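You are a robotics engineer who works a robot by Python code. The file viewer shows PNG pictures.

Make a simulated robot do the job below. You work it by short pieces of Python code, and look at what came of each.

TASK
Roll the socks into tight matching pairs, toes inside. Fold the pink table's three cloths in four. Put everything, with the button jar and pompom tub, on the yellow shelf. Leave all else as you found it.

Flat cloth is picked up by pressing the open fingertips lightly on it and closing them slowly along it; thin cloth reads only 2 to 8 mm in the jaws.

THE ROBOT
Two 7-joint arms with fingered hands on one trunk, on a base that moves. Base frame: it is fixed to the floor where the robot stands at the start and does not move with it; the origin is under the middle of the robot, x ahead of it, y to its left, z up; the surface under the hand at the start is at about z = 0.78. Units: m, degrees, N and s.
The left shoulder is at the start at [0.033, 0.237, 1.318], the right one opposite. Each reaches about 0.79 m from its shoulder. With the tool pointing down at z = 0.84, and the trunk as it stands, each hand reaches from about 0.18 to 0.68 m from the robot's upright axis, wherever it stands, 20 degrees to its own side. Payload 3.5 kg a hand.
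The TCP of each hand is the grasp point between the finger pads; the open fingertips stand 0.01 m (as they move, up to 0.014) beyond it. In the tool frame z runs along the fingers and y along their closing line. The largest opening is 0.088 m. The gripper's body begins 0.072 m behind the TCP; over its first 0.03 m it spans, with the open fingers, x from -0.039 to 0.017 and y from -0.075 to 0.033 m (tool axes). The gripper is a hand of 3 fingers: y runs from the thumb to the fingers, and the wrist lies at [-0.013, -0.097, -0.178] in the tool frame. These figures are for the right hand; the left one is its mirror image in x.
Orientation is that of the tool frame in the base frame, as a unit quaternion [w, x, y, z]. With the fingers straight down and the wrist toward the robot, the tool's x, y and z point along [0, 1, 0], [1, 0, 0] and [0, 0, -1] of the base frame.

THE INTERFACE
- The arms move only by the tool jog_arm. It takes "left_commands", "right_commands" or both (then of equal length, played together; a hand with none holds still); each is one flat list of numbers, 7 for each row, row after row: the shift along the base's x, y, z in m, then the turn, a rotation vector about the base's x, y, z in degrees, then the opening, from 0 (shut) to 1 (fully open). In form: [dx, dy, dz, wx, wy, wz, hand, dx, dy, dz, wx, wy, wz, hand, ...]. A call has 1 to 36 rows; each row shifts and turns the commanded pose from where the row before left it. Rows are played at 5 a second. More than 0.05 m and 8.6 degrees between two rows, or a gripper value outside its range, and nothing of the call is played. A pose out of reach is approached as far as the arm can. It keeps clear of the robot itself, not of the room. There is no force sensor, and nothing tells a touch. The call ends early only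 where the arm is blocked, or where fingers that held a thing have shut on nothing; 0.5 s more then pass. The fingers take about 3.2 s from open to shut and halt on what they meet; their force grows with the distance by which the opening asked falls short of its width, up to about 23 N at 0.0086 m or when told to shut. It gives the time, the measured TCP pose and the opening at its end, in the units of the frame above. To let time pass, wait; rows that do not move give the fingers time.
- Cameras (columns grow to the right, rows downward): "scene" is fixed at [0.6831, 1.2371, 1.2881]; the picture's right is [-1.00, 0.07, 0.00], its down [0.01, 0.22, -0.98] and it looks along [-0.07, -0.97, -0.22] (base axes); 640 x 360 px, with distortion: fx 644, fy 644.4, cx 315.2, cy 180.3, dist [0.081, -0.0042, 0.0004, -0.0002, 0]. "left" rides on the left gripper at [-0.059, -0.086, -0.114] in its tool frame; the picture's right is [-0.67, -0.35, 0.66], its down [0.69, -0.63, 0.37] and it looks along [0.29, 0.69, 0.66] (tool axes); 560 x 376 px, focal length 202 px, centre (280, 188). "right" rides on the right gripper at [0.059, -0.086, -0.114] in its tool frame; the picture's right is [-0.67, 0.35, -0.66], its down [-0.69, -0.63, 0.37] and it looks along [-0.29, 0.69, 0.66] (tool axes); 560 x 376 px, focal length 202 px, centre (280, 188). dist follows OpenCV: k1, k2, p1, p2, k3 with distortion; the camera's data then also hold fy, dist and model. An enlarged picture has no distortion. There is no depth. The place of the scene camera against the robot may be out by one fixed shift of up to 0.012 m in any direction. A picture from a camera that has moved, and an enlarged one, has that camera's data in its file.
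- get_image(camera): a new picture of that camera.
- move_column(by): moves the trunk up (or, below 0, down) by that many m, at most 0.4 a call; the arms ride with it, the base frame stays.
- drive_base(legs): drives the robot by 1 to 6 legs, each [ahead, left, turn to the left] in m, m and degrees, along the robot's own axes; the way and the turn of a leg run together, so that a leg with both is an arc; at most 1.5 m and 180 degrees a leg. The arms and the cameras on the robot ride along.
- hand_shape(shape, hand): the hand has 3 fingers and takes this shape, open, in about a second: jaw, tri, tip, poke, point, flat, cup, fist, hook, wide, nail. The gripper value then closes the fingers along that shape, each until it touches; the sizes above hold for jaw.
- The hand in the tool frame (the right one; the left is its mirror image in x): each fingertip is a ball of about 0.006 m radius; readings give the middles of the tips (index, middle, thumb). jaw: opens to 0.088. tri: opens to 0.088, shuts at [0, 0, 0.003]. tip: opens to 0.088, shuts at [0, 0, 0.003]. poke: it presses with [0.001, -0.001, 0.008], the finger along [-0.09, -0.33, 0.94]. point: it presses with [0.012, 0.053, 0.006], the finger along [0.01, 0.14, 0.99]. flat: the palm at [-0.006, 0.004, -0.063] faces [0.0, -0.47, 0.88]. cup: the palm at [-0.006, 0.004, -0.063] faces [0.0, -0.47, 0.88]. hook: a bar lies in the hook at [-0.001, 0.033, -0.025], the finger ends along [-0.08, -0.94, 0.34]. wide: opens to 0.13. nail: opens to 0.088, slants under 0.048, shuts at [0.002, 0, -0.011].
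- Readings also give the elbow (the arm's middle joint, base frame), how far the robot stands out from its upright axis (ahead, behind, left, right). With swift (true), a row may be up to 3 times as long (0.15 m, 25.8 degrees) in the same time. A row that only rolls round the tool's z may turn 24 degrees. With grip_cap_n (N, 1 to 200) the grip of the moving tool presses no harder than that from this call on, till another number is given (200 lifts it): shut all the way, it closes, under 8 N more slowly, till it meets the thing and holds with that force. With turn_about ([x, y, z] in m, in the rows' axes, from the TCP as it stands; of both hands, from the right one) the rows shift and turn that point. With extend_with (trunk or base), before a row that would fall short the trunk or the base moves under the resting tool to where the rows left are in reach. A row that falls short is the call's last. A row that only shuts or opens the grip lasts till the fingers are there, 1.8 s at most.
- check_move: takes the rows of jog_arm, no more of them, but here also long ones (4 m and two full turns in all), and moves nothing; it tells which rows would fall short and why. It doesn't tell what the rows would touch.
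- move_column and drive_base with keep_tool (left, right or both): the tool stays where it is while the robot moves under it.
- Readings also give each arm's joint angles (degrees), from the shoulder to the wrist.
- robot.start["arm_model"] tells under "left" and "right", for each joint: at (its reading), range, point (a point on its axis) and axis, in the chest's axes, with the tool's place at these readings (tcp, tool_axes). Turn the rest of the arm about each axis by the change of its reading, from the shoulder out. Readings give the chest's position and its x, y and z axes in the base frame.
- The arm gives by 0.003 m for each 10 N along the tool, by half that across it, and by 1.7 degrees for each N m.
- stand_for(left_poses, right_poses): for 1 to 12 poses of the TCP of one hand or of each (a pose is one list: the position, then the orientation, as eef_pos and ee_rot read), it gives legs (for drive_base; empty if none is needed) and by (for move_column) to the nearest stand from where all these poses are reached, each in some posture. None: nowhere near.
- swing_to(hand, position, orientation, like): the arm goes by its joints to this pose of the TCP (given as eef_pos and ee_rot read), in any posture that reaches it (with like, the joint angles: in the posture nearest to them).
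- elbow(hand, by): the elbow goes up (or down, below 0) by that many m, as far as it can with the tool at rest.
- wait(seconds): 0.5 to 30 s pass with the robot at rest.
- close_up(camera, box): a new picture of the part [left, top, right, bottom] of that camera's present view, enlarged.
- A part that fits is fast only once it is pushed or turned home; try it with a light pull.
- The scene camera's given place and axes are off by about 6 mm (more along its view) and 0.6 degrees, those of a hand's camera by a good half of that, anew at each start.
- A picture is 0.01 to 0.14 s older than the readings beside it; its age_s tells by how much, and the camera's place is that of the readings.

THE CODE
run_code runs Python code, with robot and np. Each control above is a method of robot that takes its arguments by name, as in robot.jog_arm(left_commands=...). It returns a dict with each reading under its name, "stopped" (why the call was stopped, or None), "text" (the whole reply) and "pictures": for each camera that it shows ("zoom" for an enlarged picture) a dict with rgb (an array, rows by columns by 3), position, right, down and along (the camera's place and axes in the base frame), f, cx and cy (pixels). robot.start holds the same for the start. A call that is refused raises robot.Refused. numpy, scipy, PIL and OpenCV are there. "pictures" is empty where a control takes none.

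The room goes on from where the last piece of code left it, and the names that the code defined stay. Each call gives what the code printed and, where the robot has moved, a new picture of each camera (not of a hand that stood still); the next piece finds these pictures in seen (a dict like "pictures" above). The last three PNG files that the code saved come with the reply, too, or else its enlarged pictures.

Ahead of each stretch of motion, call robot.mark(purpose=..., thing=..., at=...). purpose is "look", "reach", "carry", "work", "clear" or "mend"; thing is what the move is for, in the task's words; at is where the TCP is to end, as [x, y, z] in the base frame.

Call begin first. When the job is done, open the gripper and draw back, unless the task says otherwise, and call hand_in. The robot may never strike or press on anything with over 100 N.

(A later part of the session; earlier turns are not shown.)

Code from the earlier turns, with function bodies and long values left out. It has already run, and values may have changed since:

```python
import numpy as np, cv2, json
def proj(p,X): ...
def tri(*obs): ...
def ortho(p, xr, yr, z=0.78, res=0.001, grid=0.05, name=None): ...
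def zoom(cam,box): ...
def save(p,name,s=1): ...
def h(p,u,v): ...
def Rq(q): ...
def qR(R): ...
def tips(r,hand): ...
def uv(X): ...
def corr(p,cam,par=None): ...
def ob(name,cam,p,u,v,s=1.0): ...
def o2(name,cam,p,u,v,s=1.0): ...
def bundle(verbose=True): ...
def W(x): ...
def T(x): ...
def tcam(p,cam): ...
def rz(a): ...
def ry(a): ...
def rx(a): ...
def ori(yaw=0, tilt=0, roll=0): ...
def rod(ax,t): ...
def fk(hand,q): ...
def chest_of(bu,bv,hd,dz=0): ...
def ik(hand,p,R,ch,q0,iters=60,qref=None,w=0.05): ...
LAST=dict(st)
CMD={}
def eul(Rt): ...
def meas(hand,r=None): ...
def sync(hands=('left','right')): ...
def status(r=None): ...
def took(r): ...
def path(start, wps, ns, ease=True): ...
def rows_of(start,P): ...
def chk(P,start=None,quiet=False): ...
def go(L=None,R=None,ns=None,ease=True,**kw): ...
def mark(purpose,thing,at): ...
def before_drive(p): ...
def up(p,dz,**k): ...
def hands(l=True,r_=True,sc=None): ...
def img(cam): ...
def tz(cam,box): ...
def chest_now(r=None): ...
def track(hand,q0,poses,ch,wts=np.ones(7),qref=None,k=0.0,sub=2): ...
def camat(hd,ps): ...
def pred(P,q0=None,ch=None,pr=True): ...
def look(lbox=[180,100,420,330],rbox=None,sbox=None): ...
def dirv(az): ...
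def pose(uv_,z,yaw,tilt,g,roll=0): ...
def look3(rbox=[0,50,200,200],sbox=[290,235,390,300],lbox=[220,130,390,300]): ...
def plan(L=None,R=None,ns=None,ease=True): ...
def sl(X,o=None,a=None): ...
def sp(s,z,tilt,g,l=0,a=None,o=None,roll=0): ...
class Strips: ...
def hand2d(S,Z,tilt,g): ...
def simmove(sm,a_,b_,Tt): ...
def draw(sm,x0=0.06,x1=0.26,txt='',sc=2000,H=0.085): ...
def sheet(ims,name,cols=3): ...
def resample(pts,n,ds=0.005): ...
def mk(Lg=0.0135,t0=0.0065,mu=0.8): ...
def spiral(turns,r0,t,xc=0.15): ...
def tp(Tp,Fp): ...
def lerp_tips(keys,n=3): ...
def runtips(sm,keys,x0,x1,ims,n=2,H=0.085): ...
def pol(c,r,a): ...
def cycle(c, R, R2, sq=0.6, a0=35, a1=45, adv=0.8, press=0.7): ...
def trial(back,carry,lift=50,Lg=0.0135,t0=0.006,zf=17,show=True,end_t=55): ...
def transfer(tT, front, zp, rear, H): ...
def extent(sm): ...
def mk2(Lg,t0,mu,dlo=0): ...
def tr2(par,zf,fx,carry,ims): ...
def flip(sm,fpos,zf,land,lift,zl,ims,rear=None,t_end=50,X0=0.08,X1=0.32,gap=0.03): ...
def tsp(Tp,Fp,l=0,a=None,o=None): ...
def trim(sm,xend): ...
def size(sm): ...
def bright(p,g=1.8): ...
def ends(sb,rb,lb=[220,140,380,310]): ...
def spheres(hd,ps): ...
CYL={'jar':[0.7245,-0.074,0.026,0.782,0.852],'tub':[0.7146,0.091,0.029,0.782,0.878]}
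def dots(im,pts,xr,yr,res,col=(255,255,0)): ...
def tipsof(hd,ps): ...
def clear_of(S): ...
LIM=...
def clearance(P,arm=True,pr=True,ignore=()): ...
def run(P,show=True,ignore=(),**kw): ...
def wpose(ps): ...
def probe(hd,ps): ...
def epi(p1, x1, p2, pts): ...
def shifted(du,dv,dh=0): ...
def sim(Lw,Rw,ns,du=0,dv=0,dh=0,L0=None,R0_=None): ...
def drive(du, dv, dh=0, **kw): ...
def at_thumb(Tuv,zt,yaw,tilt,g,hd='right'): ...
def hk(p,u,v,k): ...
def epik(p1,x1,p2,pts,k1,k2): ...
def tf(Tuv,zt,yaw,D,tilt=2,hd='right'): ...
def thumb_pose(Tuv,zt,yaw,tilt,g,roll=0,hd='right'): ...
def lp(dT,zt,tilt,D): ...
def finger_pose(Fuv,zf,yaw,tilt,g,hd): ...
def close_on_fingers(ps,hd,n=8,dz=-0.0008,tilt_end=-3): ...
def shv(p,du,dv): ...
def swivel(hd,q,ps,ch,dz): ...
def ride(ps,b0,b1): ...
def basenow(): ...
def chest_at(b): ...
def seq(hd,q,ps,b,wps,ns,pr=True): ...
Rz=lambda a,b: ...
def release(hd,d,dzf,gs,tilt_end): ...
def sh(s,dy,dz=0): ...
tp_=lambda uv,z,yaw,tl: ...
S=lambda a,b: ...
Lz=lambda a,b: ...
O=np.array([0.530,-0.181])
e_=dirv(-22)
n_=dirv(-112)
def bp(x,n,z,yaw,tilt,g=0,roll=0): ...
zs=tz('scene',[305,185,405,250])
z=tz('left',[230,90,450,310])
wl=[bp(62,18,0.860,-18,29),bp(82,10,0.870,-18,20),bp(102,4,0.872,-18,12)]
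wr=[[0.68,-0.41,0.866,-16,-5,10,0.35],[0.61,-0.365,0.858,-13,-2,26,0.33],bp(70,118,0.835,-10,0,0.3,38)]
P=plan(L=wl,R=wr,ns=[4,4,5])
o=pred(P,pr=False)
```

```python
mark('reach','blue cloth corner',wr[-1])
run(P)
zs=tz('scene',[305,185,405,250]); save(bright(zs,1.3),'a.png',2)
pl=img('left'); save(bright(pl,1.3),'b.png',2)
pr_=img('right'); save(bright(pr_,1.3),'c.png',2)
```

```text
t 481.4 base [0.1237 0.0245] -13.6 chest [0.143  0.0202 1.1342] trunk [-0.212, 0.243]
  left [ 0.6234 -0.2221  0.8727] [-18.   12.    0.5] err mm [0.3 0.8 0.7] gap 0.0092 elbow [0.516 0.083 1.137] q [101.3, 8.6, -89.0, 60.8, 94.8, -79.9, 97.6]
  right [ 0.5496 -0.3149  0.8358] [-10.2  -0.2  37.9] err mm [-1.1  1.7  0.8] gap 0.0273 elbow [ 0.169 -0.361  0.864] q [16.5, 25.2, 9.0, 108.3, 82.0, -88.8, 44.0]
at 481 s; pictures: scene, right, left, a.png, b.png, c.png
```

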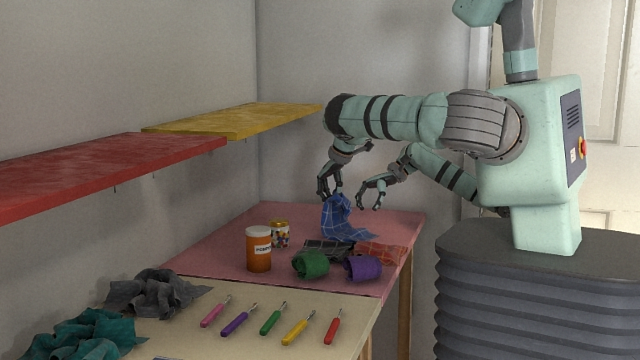

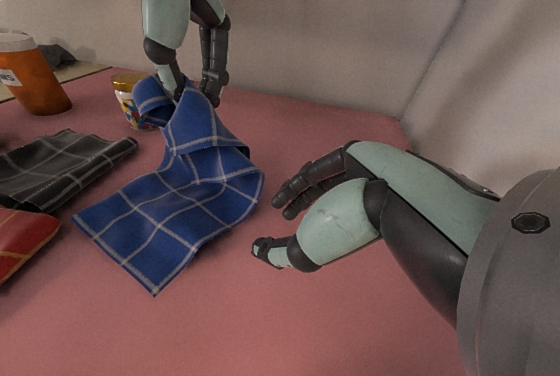

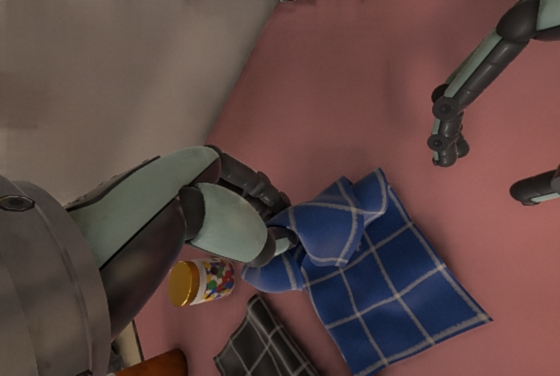

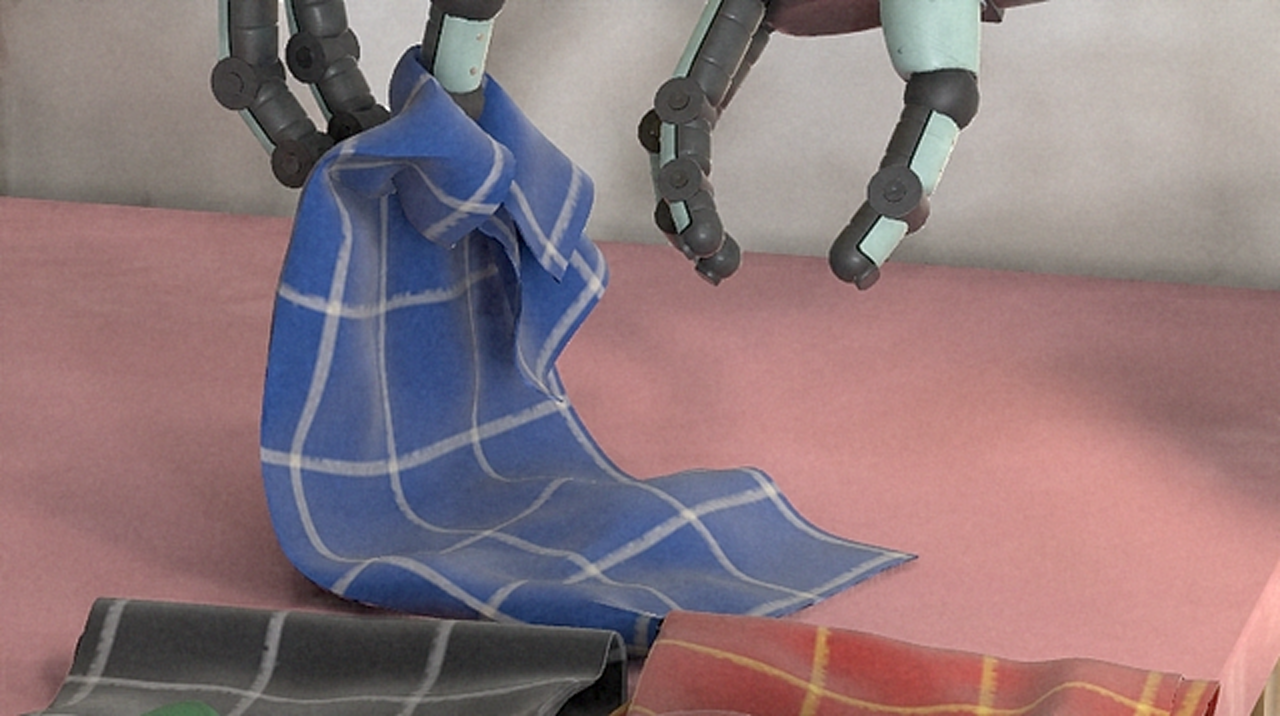

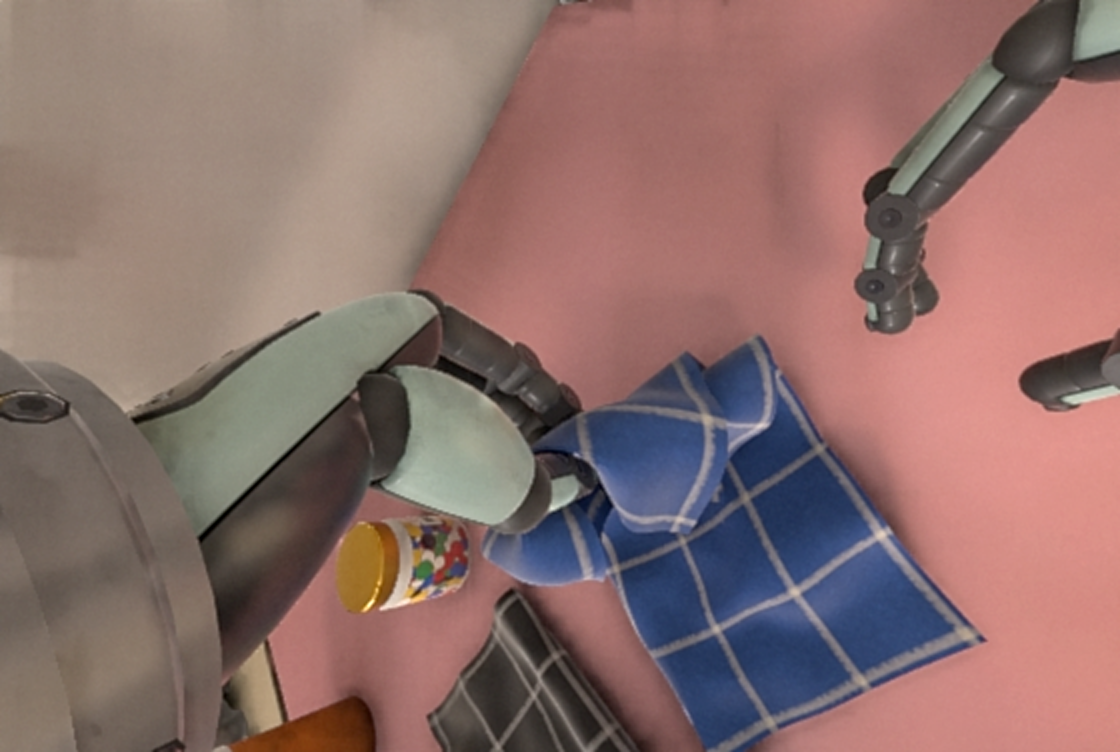

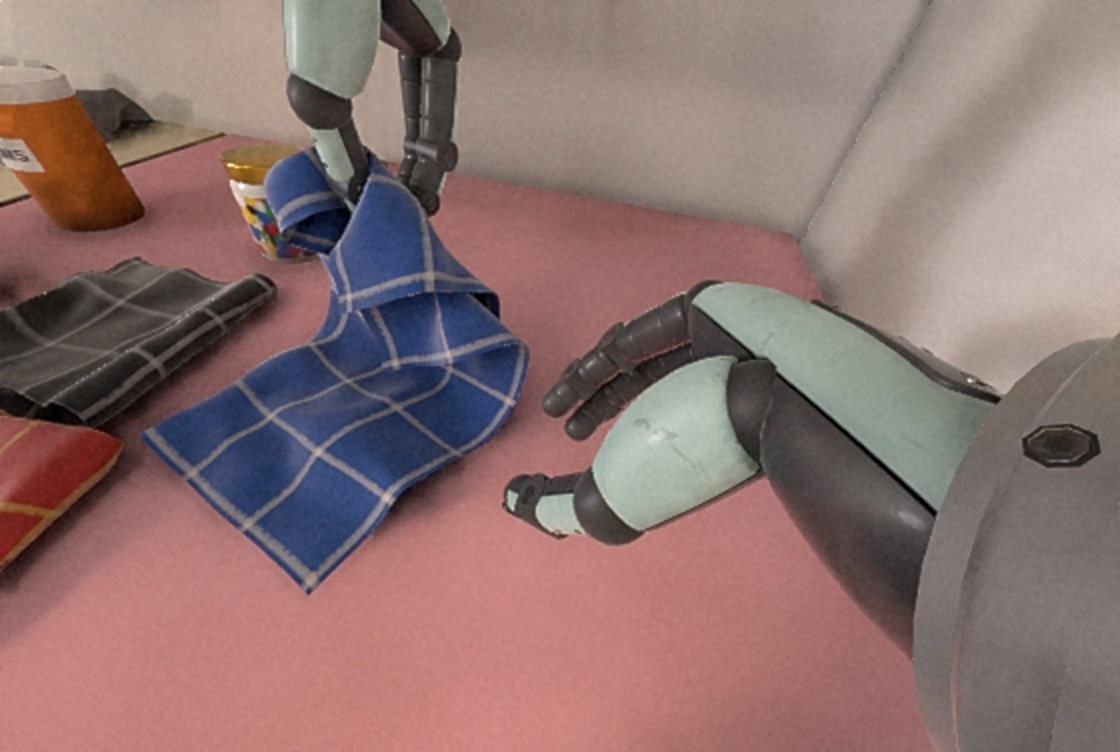

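```python
zr=tz('right',[140,90,290,230]); save(bright(zr,1.5),'a.png',2)
zr2=tz('right',[130,200,270,310]); save(bright(zr2,1.6),'b.png',2)
zl=tz('left',[300,160,420,280]); save(bright(zl,1.4),'c.png',2)
```

```text
at 481 s; pictures: a.png, b.png, c.png
```

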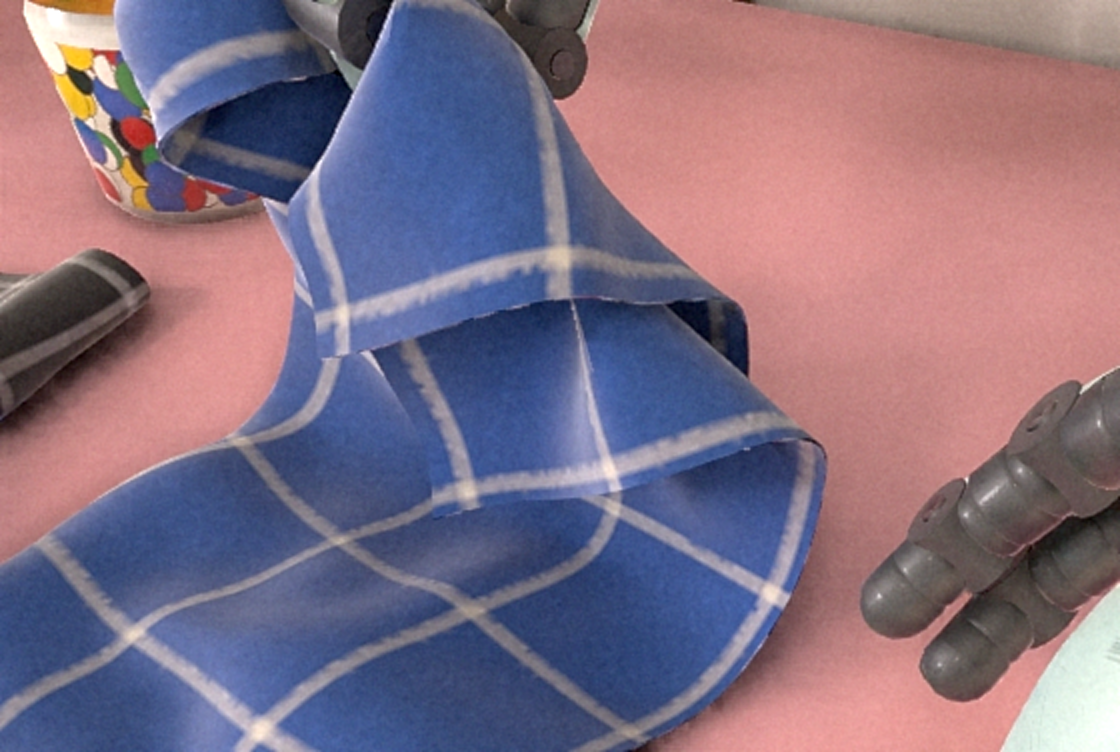

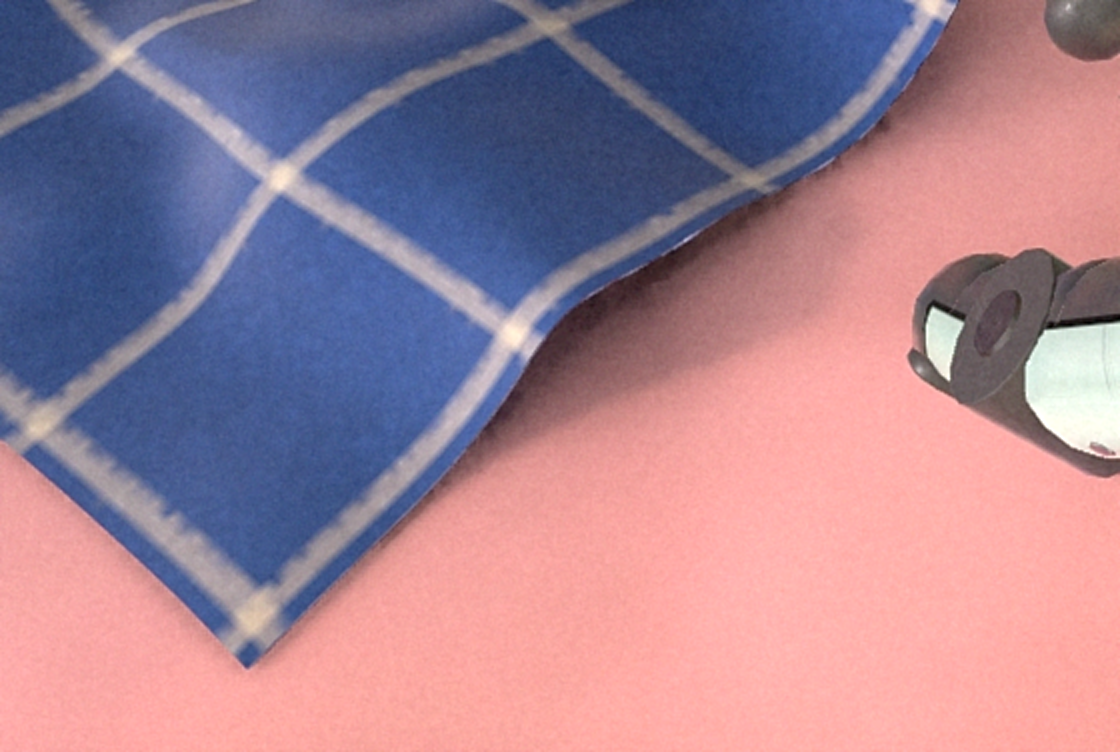

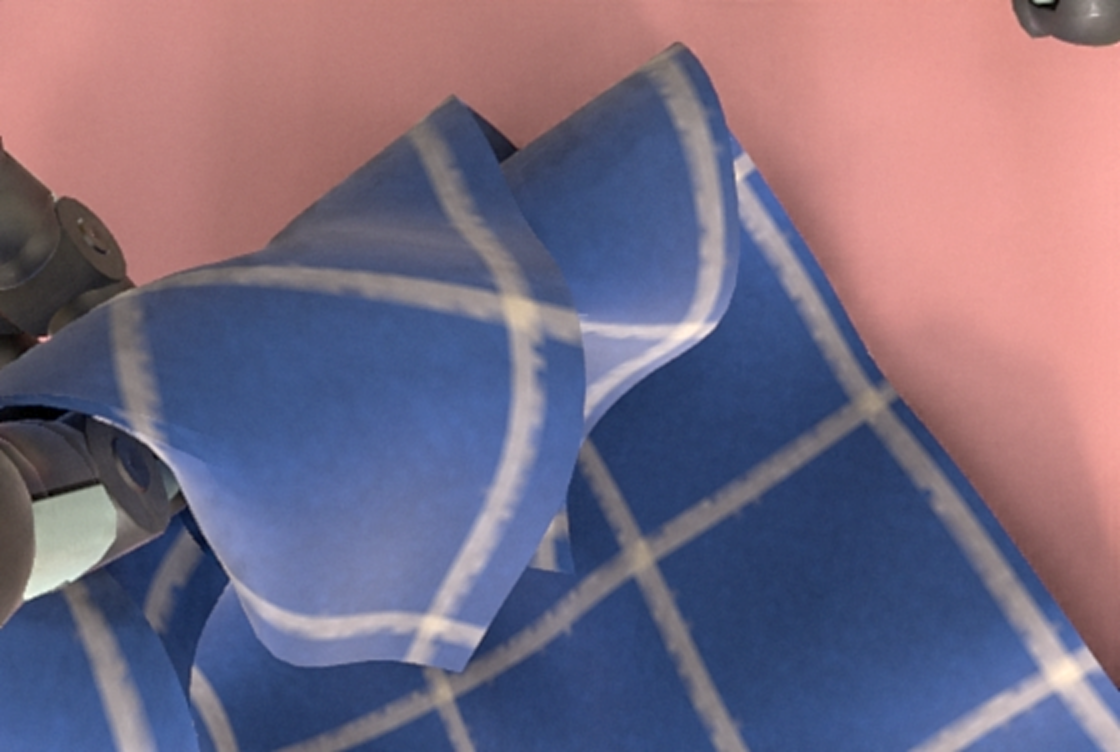

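```python
def pk(X): d=np.array(X[:2])-O; return np.array([d@e_[:2]*1000,d@n_[:2]*1000,X[2]*1000]).round(0)
for a,b,n in [((432,517),(573,573),'c3'),((612,478),(700,330),'knee'),((805,432),(670,62),'apex'),((318,358),(463,671),'c4'),((557,260),(518,315),'x4'),((770,597),(735,175),'s3'),((632,735),(873,402),'s2'),((467,612),(637,552),'s2b')]:
    X,e=tri(hk(zr,*a,2),hk(zl,*b,2)); print(n,X.round(3),pk(X),e)
X,e=tri(hk(zr2,515,335,2),hk(zl,1065,675,2)); print('s1',X.round(3),pk(X),e)
for a,b,n in [((310,595),(986,640),'c2'),((143,435),(708,752),'cf'),((322,452),(793,593),'s1b'),((248,523),(866,686),'s0b'),((272,418),(718,627),'s1c'),((190,475),(768,722),'s0c')]:
    X,e=tri(hk(pr_,*a,2),hk(pl,*b,2)); print(n,X.round(3),pk(X),e)
X,e=tri(hk(zr,432,517,2),hk(zs,562,402,2)); print('c3',X.round(3),pk(X),e)
X,e=tri(hk(zr,612,478,2),hk(zs,600,285,2)); print('knee',X.round(3),pk(X),e)
X,e=tri(hk(zr,378,355,2),hk(zs,520,300,2)); print('endhem',X.round(3),pk(X),e)
```

```text
c3 [ 0.586 -0.228  0.817] [ 69.  22. 817.] [0.0004, 0.0004]
knee [ 0.585 -0.263  0.836] [ 81.  55. 836.] [0.0002, 0.0002]
apex [ 0.603 -0.29   0.838] [109.  73. 838.] [0.0001, 0.0001]
c4 [ 0.584 -0.217  0.85 ] [ 63.  13. 850.] [0.0003, 0.0003]
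x4 [ 0.593 -0.254  0.87 ] [ 86.  45. 870.] [0.0003, 0.0003]
s3 [ 0.599 -0.285  0.799] [103.  71. 799.] [0.0004, 0.0004]
s2 [ 0.571 -0.267  0.785] [ 70.  64. 785.] [0.0002, 0.0002]
s2b [ 0.584 -0.231  0.795] [ 69.  26. 795.] [0.001, 0.001]
s1 [ 0.538 -0.248  0.791] [ 33.  59. 791.] [0.0001, 0.0001]
c2 [ 0.499 -0.235  0.78 ] [ -8.  62. 780.] [0.0002, 0.0002]
cf [ 0.543 -0.129  0.789] [ -7. -53. 789.] [0.0019, 0.0019]
s1b [ 0.551 -0.21   0.793] [ 31.  19. 793.] [0.0005, 0.0005]
s0b [ 0.517 -0.197  0.784] [ -6.  19. 784.] [0.0003, 0.0003]
s1c [ 0.566 -0.175  0.79 ] [ 31. -19. 790.] [0.0008, 0.0008]
s0c [ 0.533 -0.156  0.781] [ -7. -25. 781.] [0.0008, 0.0008]
c3 [ 0.585 -0.227  0.817] [ 68.  22. 817.] [0.0001, 0.0001]
knee [ 0.584 -0.263  0.837] [ 81.  56. 837.] [0.0002, 0.0002]
endhem [ 0.594 -0.219  0.844] [ 74.  12. 844.] [0.0001, 0.0001]
at 481 s; pictures: none, as the robot has not moved
```

```python
def fp(x,n,z,yaw,tilt,roll,g,hd='right'):
    ps=np.array(bp(x,n,z,yaw,tilt,g,roll),float); f=tipsof(hd,ps)[:2].mean(0); ps[:3]+=ps[:3]-f; return ps
print(pk(tipsof('right',CMD['right'])[:2].mean(0)))
wr=[fp(90,102,0.820,-22,0,52,0.42),fp(91,72,0.813,-29,0,60,0.5),fp(86,38,0.816,-30,0,61,0.5)]
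P=plan(R=wr,ns=[3,3,4]); clearance(P); chk(P)
o=pred(P,pr=False); print([x[2][3].round(2) for x in o['right'][::2]]); print([x[0].round() for x in o['right'][::3]])
S=spheres('right',wr[-1]); print([ (pk(s[:3]),round(s[3]*1000)) for s in S])
end=fp(-15,62,0.803,-30,0,58,0.5); print(end.round(3),probe('right',end))
P2={'right':np.array([wr[-1]*(1-a)+end*a for a in np.linspace(0,1,6)])}
```

```text
[ 89. 114. 831.]
right clear {} elbow end [ 0.14 -0.23  0.83] q [  8.   0.  10. 111.  63. -67.  44.] ikerr 0.0
hand-hand 0.04 9
right 10 rows, max step 0.0126 7.4
every row is in reach
[array([ 0.17, -0.35,  0.86]), array([ 0.15, -0.31,  0.84]), array([ 0.14, -0.27,  0.83]), array([ 0.14, -0.25,  0.83]), array([ 0.14, -0.23,  0.83])]
[array([ 15.,  23.,  10., 107.,  81., -86.,  44.]), array([  9.,  12.,  13., 109.,  75., -74.,  43.]), array([  8.,   4.,  12., 110.,  68., -68.,  43.]), array([  8.,   0.,  10., 111.,  63., -67.,  44.])]
[(array([ 87.,  34., 824.]), 6), (array([ 92.,  45., 830.]), 8), (array([ 92.,  65., 841.]), 9), (array([ 84.,  83., 853.]), 8), (array([ 75., 100., 864.]), 10), (array([ 85.,  42., 808.]), 6), (array([ 91.,  54., 814.]), 8), (array([ 91.,  74., 825.]), 9), (array([ 82.,  93., 834.]), 8), (array([ 74., 112., 842.]), 10), (array([ 31.,  30., 818.]), 6), (array([ 31.,  44., 826.]), 8), (array([ 24.,  67., 842.]), 11), (array([ 22.,  88., 857.]), 15), (array([ 55., 113., 856.]), 20), (array([ 28., 124., 861.]), 24), (array([-16., 143., 869.]), 40), (array([-47., 171., 887.]), 50), (array([-61., 183., 894.]), 66), (array([-43.,  97., 932.]), 24)]
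[  0.468  -0.22    0.806 -30.      0.     58.      0.5  ] 0
at 481 s; pictures: scene
```

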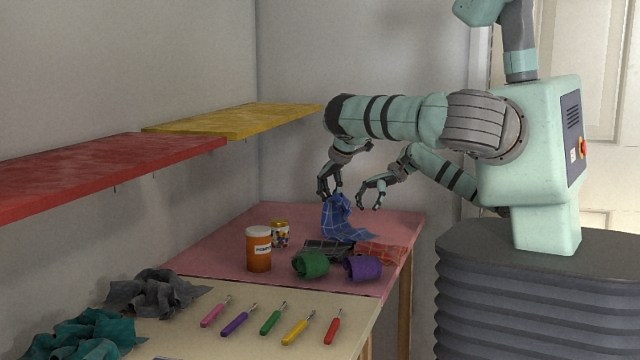

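```python
wr=[fp(90,102,0.820,-22,0,53,0.42),fp(90,72,0.812,-29,0,62,0.5),fp(85,38,0.815,-30,0,64,0.5)]
P=plan(R=wr,ns=[3,3,4]); clearance(P)
mark('reach','blue cloth corner',wr[-1])
run(P)
zs=tz('scene',[305,185,405,250]); save(bright(zs,1.3),'a.png',2)
pl=img('left'); save(bright(pl,1.3),'b.png',2)
pr_=img('right'); save(bright(pr_,1.3),'c.png',2)
```

```text
right clear {'wallR': (0.044, 0), 'table(body)': (0.037, 8)} elbow end [ 0.14 -0.23  0.83] q [  7.  -0.  10. 110.  67. -65.  41.] ikerr 0.0
hand-hand 0.041 9
t 483.8 base [0.1237 0.0245] -13.6 chest [0.143  0.0206 1.1339] trunk [-0.212, 0.243]
  left [ 0.6233 -0.2221  0.8726] [-18.   12.    0.5] err mm [0.2 0.9 0.6] gap 0.0092 elbow [0.515 0.083 1.136] q [101.3, 8.5, -88.9, 60.7, 94.9, -79.9, 97.5]
  right [ 0.5682 -0.2344  0.8194] [-30.    0.1  63.8] err mm [-1.2  1.2  1.3] gap 0.0432 elbow [ 0.121 -0.286  0.833] q [5.4, 12.5, 0.1, 111.2, 63.5, -53.6, 50.2]
at 484 s; pictures: scene, right, a.png, b.png, c.png
```

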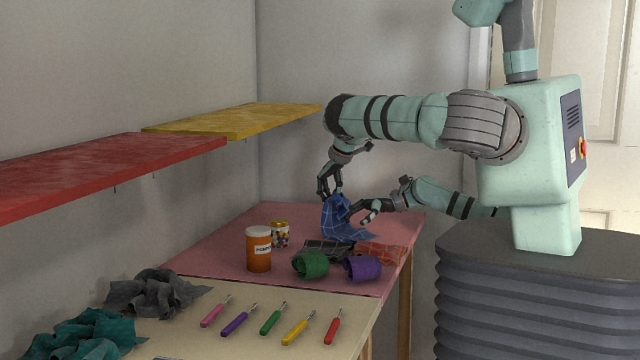

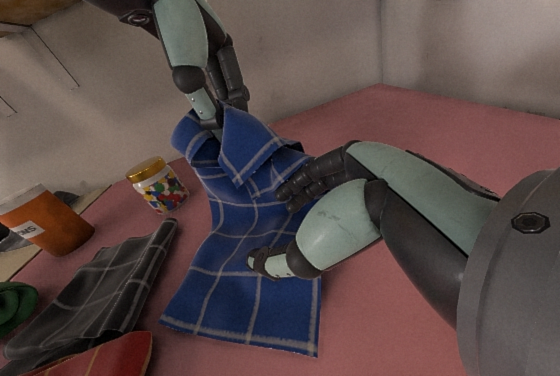

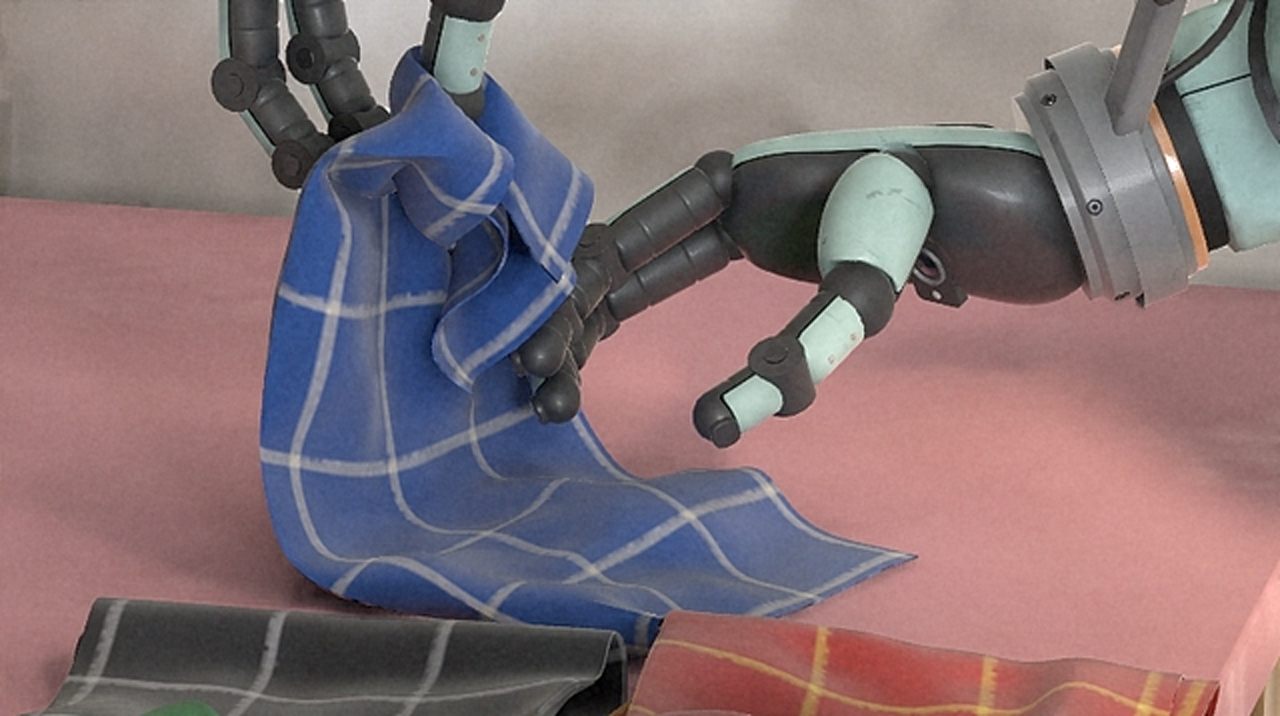

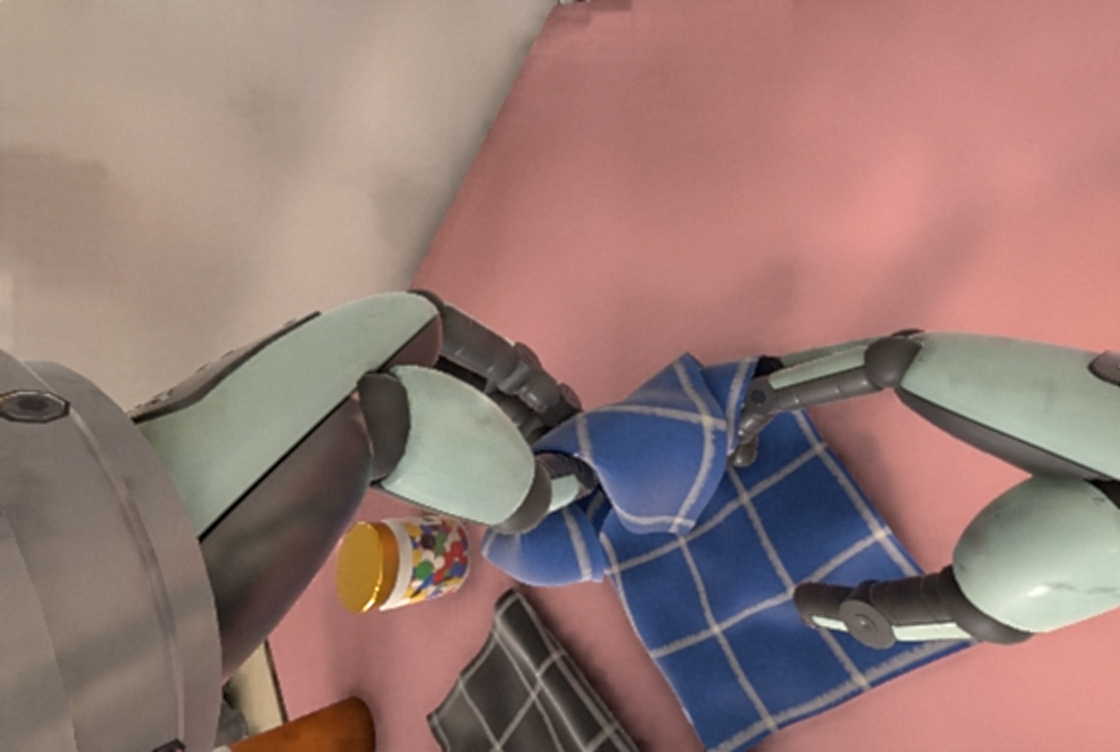

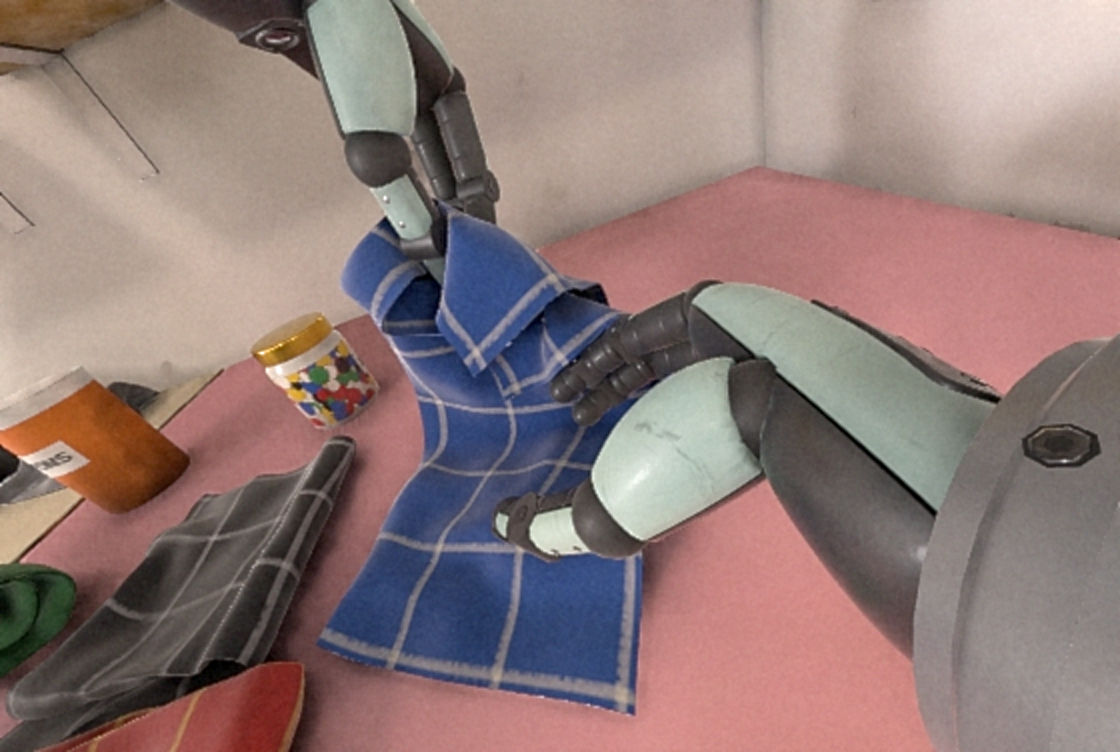

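```python
zr=tz('right',[200,130,340,230]); save(bright(zr,1.5),'a.png',2)
zs3=tz('scene',[330,195,372,228]); save(bright(zs3,1.5),'b.png',2)
zl=tz('left',[320,160,420,260]); save(bright(zl,1.6),'c.png',2)
X,e=tri(hk(pr_,512,398,2),hk(zs,468,392,2)); print('c3',X.round(3),pk(X),e)
X,e=tri(hk(pr_,566,388,2),hk(zs,543,352,2)); print('tip up',X.round(3),pk(X),e)
X,e=tri(hk(pr_,586,411,2),hk(zs,560,402,2)); print('tip low',X.round(3),pk(X),e)
print(LAST['right_fingertips'])
```

```text
c3 [ 0.607 -0.221  0.82 ] [ 86.   8. 820.] [0.0001, 0.0001]
tip up [ 0.594 -0.246  0.824] [ 84.  36. 824.] [0.0, 0.0]
tip low [ 0.591 -0.25   0.811] [ 83.  41. 811.] [0.0006, 0.0006]
[[0.0051, 0.0285, 0.0027], [-0.0085, 0.0274, 0.002], [-0.0014, -0.028, 0.0032]]
at 484 s; pictures: a.png, b.png, c.png
```

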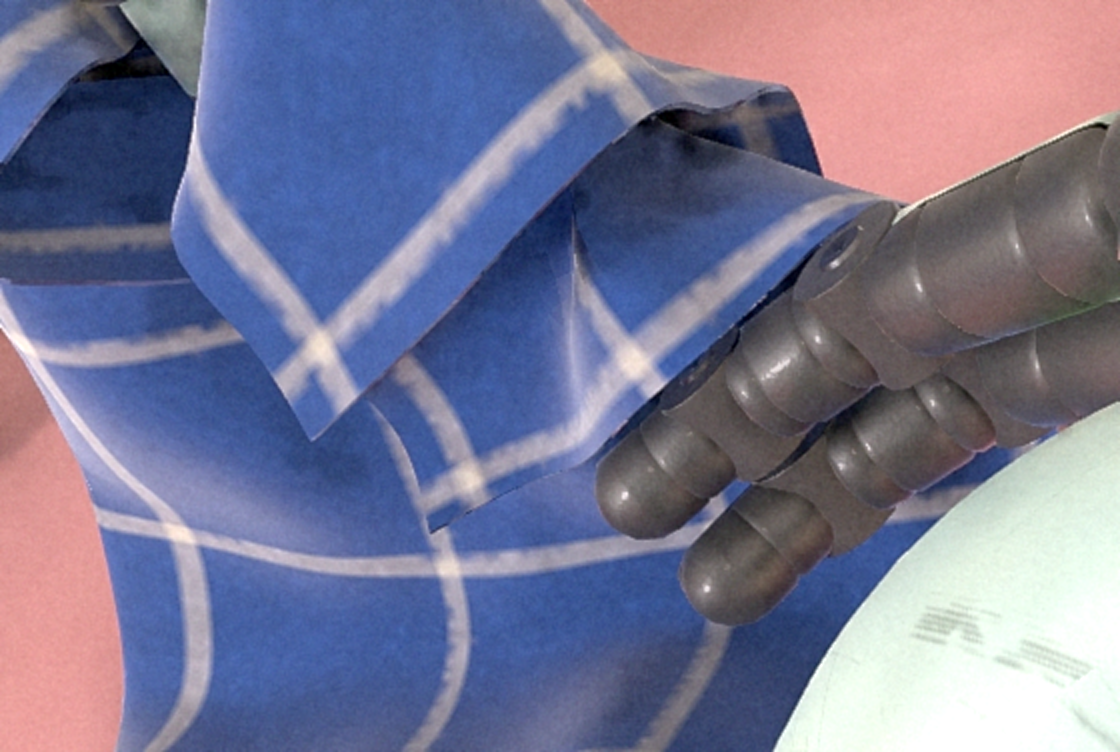

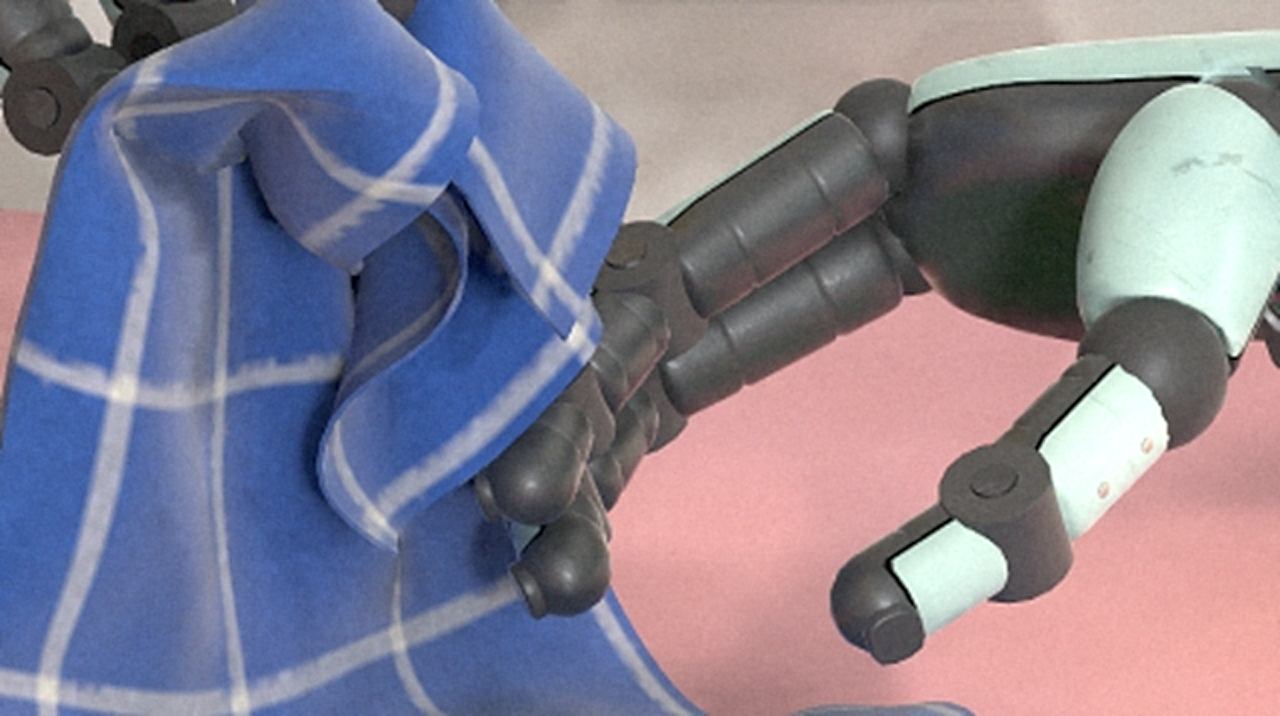

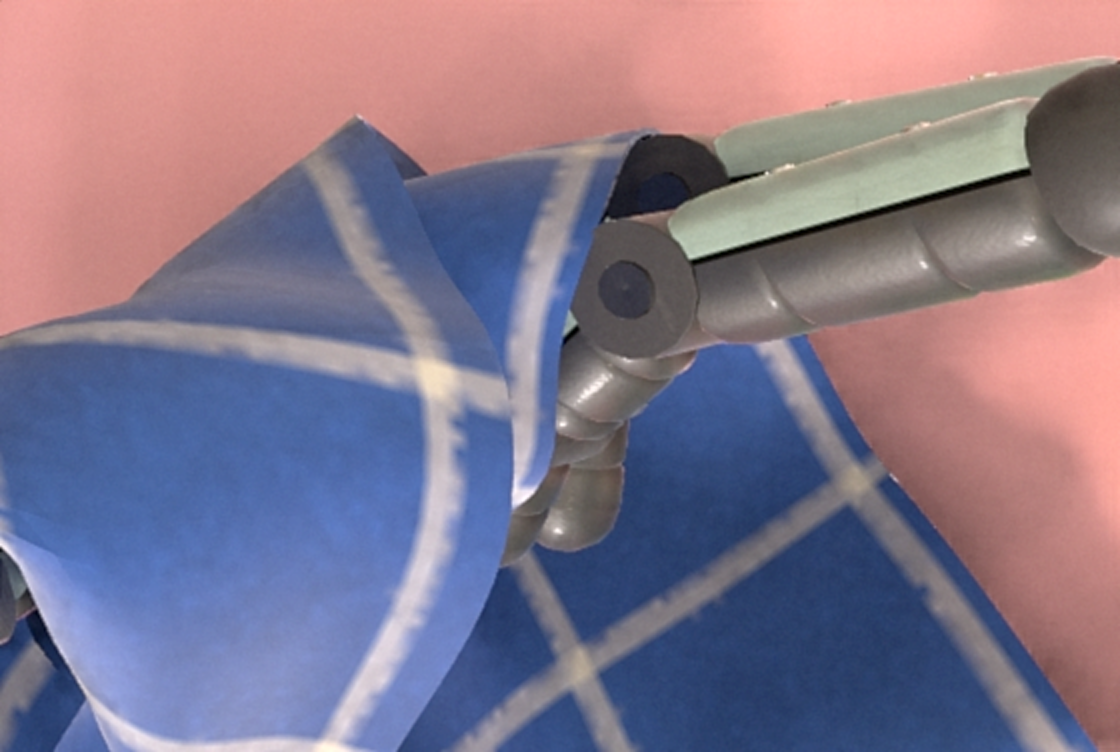

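```python
wl=[bp(96,5,0.884,-18,14),bp(82,7,0.884,-18,18),bp(84,7,0.868,-18,18)]
wr=[fp(87,38,0.8115,-30,0,67,0.5),fp(89,24,0.8115,-30,0,68,0.5),fp(89,20,0.8125,-30,0,68,0.5)]
P=plan(L=wl,R=wr,ns=[2,3,3]); clearance(P)
mark('mend','blue cloth corner',wr[-1])
run(P)
zs=tz('scene',[315,185,395,245]); save(bright(zs,1.4),'a.png',2)
zr=tz('right',[170,90,370,260]); save(bright(zr,1.5),'b.png',2)
pl=img('left'); save(bright(pl,1.3),'c.png',2)
```

```text
left clear {} elbow end [0.51 0.08 1.13] q [100.   7. -87.  58. 101. -83.  95.] ikerr 0.0
right clear {'table(body)': (0.021, 4)} elbow end [ 0.13 -0.28  0.83] q [  7.  11.  -1. 107.  66. -48.  45.] ikerr 0.0
hand-hand 0.027 7
t 485.7 base [0.1237 0.0245] -13.6 chest [0.1429 0.0206 1.1343] trunk [-0.212, 0.243]
  left [ 0.605  -0.2184  0.8686] [-18.   18.2   0.2] err mm [-0.2  0.6  0.6] gap 0.0092 elbow [0.514 0.081 1.132] q [100.3, 7.8, -87.1, 59.1, 101.2, -83.3, 95.2]
  right [ 0.5786 -0.2191  0.8163] [-29.9   0.   67.9] err mm [-1.1  1.6  0.8] gap 0.0432 elbow [ 0.124 -0.29   0.835] q [6.2, 13.6, -3.7, 107.8, 64.4, -45.7, 48.1]
at 486 s; pictures: scene, right, left, a.png, b.png, c.png
```

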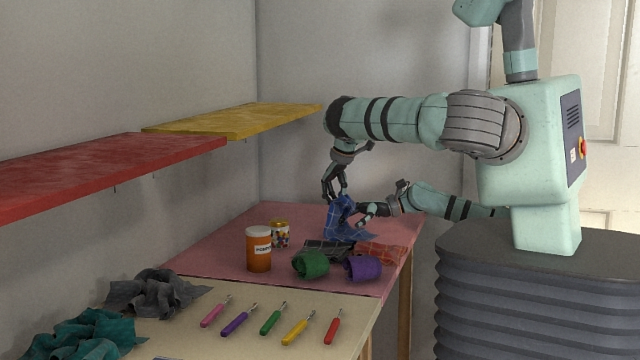

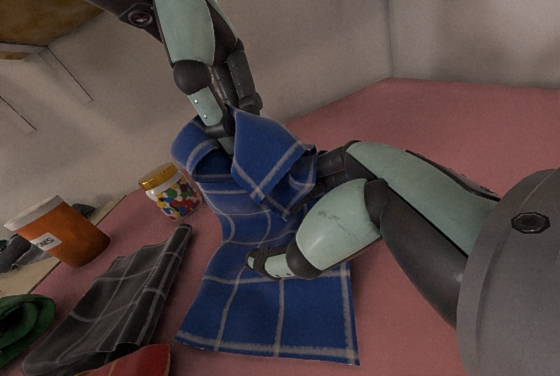

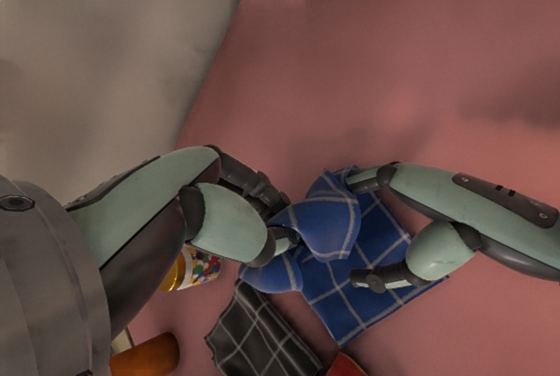

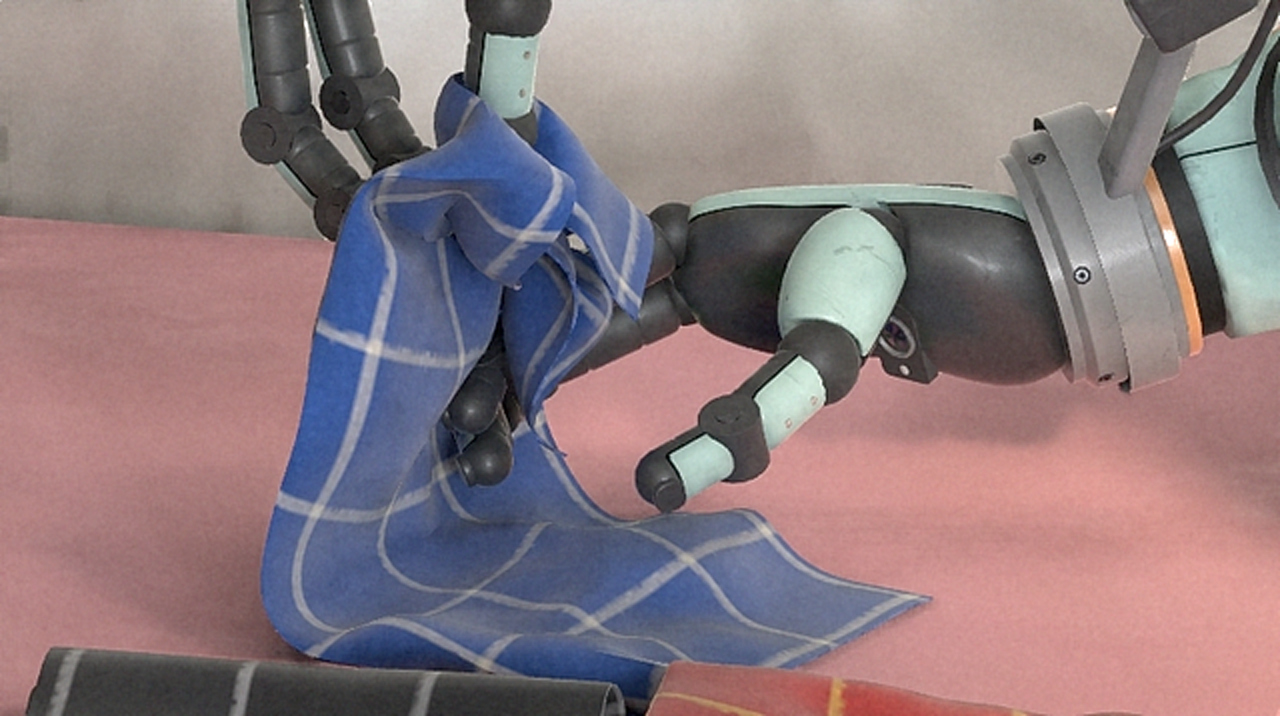

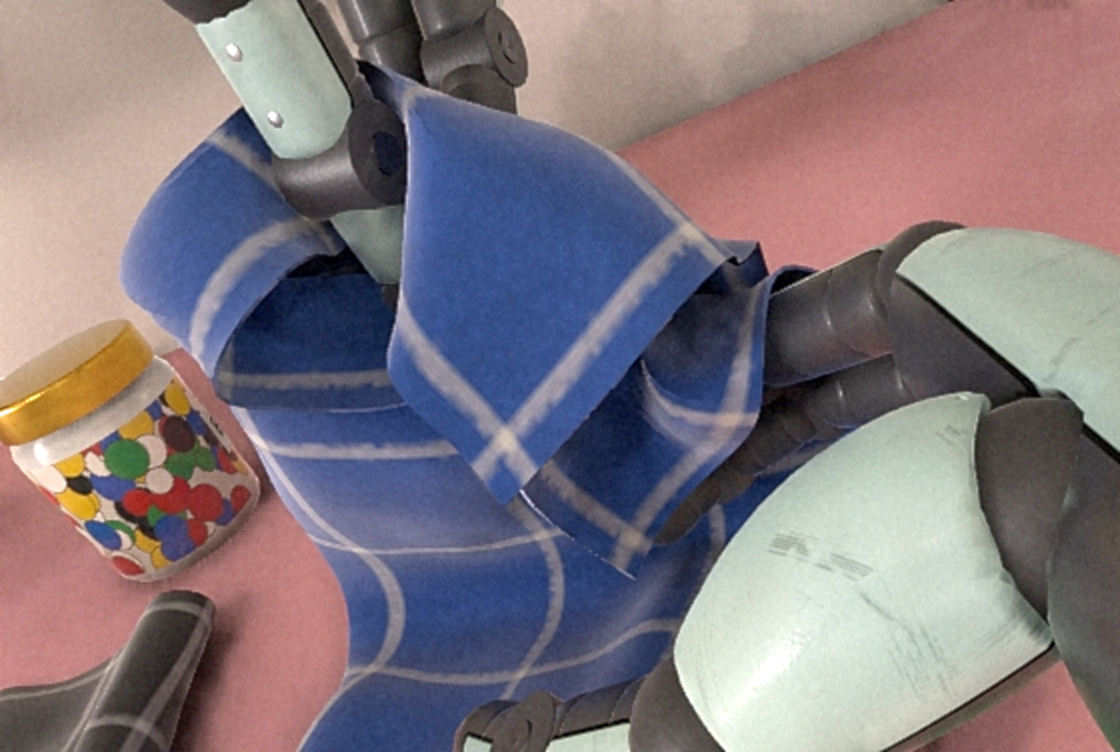

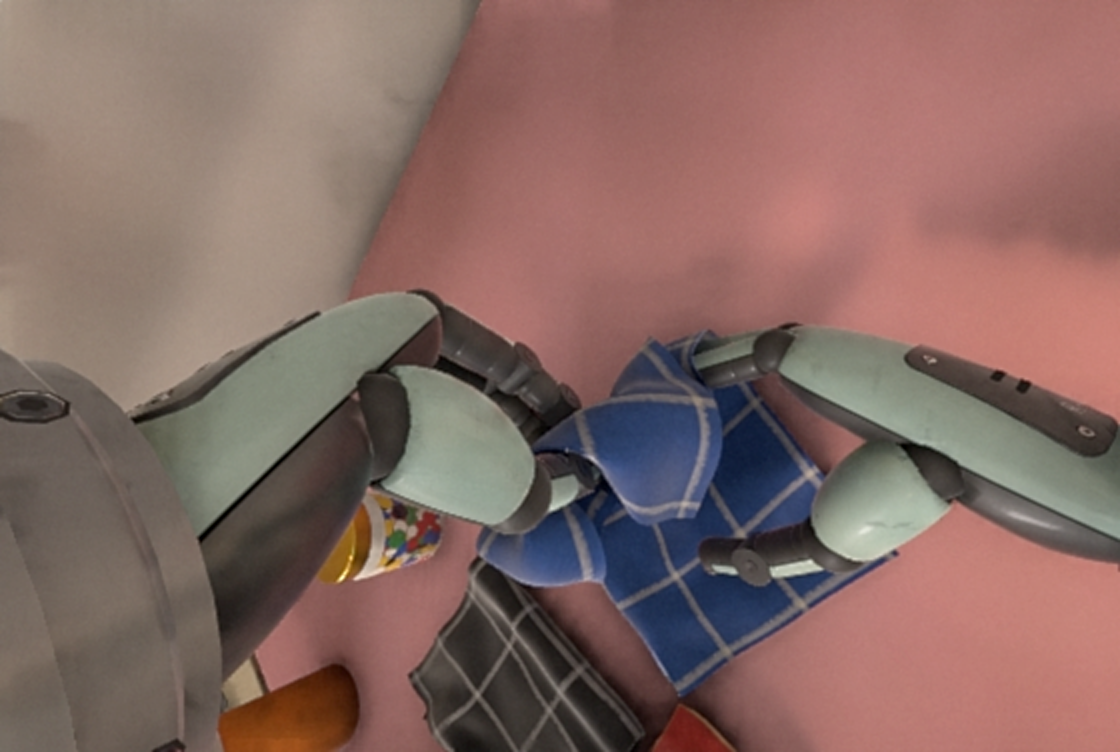

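```python
wl=[bp(103,3,0.862,-18,10),bp(121,-1,0.848,-18,3)]
wr=[fp(93,25,0.815,-30,0,67,0.5),fp(98,31,0.818,-30,0,66,0.5)]
P=plan(L=wl,R=wr,ns=[3,4]); clearance(P); chk(P)
```

```text
left clear {} elbow end [0.52 0.08 1.12] q [ 99.   7. -93.  61.  81. -73. 103.] ikerr 0.0
right clear {'table(body)': (0.024, 0)} elbow end [ 0.13 -0.3   0.84] q [  8.  16.  -2. 107.  65. -48.  50.] ikerr 0.0
hand-hand 0.025 1
left 7 rows, max step 0.0079 3.2
right 7 rows, max step 0.0026 0.4
every row is in reach
at 486 s; pictures: scene
```

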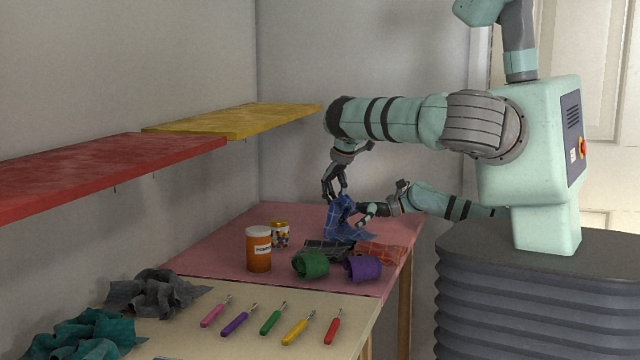

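```python
mark('work','blue cloth',wl[-1])
run(P)
zs=tz('scene',[305,190,385,245]); save(bright(zs,1.4),'a.png',2)
pr_=img('right'); zr=tz('right',[150,110,390,340]); save(bright(zr,1.5),'b.png',2)
pl=img('left'); save(bright(pl,1.3),'c.png',2)
```

```text
t 487.4 base [0.1237 0.0245] -13.6 chest [0.143  0.0206 1.1341] trunk [-0.212, 0.243]
  left [ 0.6427 -0.2247  0.8483] [-18.1   3.1   0.2] err mm [0.1 0.7 0.3] gap 0.0092 elbow [0.515 0.084 1.128] q [100.2, 8.1, -94.7, 62.5, 82.3, -72.4, 103.8]
  right [ 0.5828 -0.2323  0.8217] [-29.9   0.2  65.8] err mm [-1.2  1.8  0.7] gap 0.0432 elbow [ 0.131 -0.301  0.837] q [7.8, 15.4, -2.6, 108.2, 64.0, -48.8, 51.2]
at 487 s; pictures: scene, right, left, a.png, b.png, c.png
```

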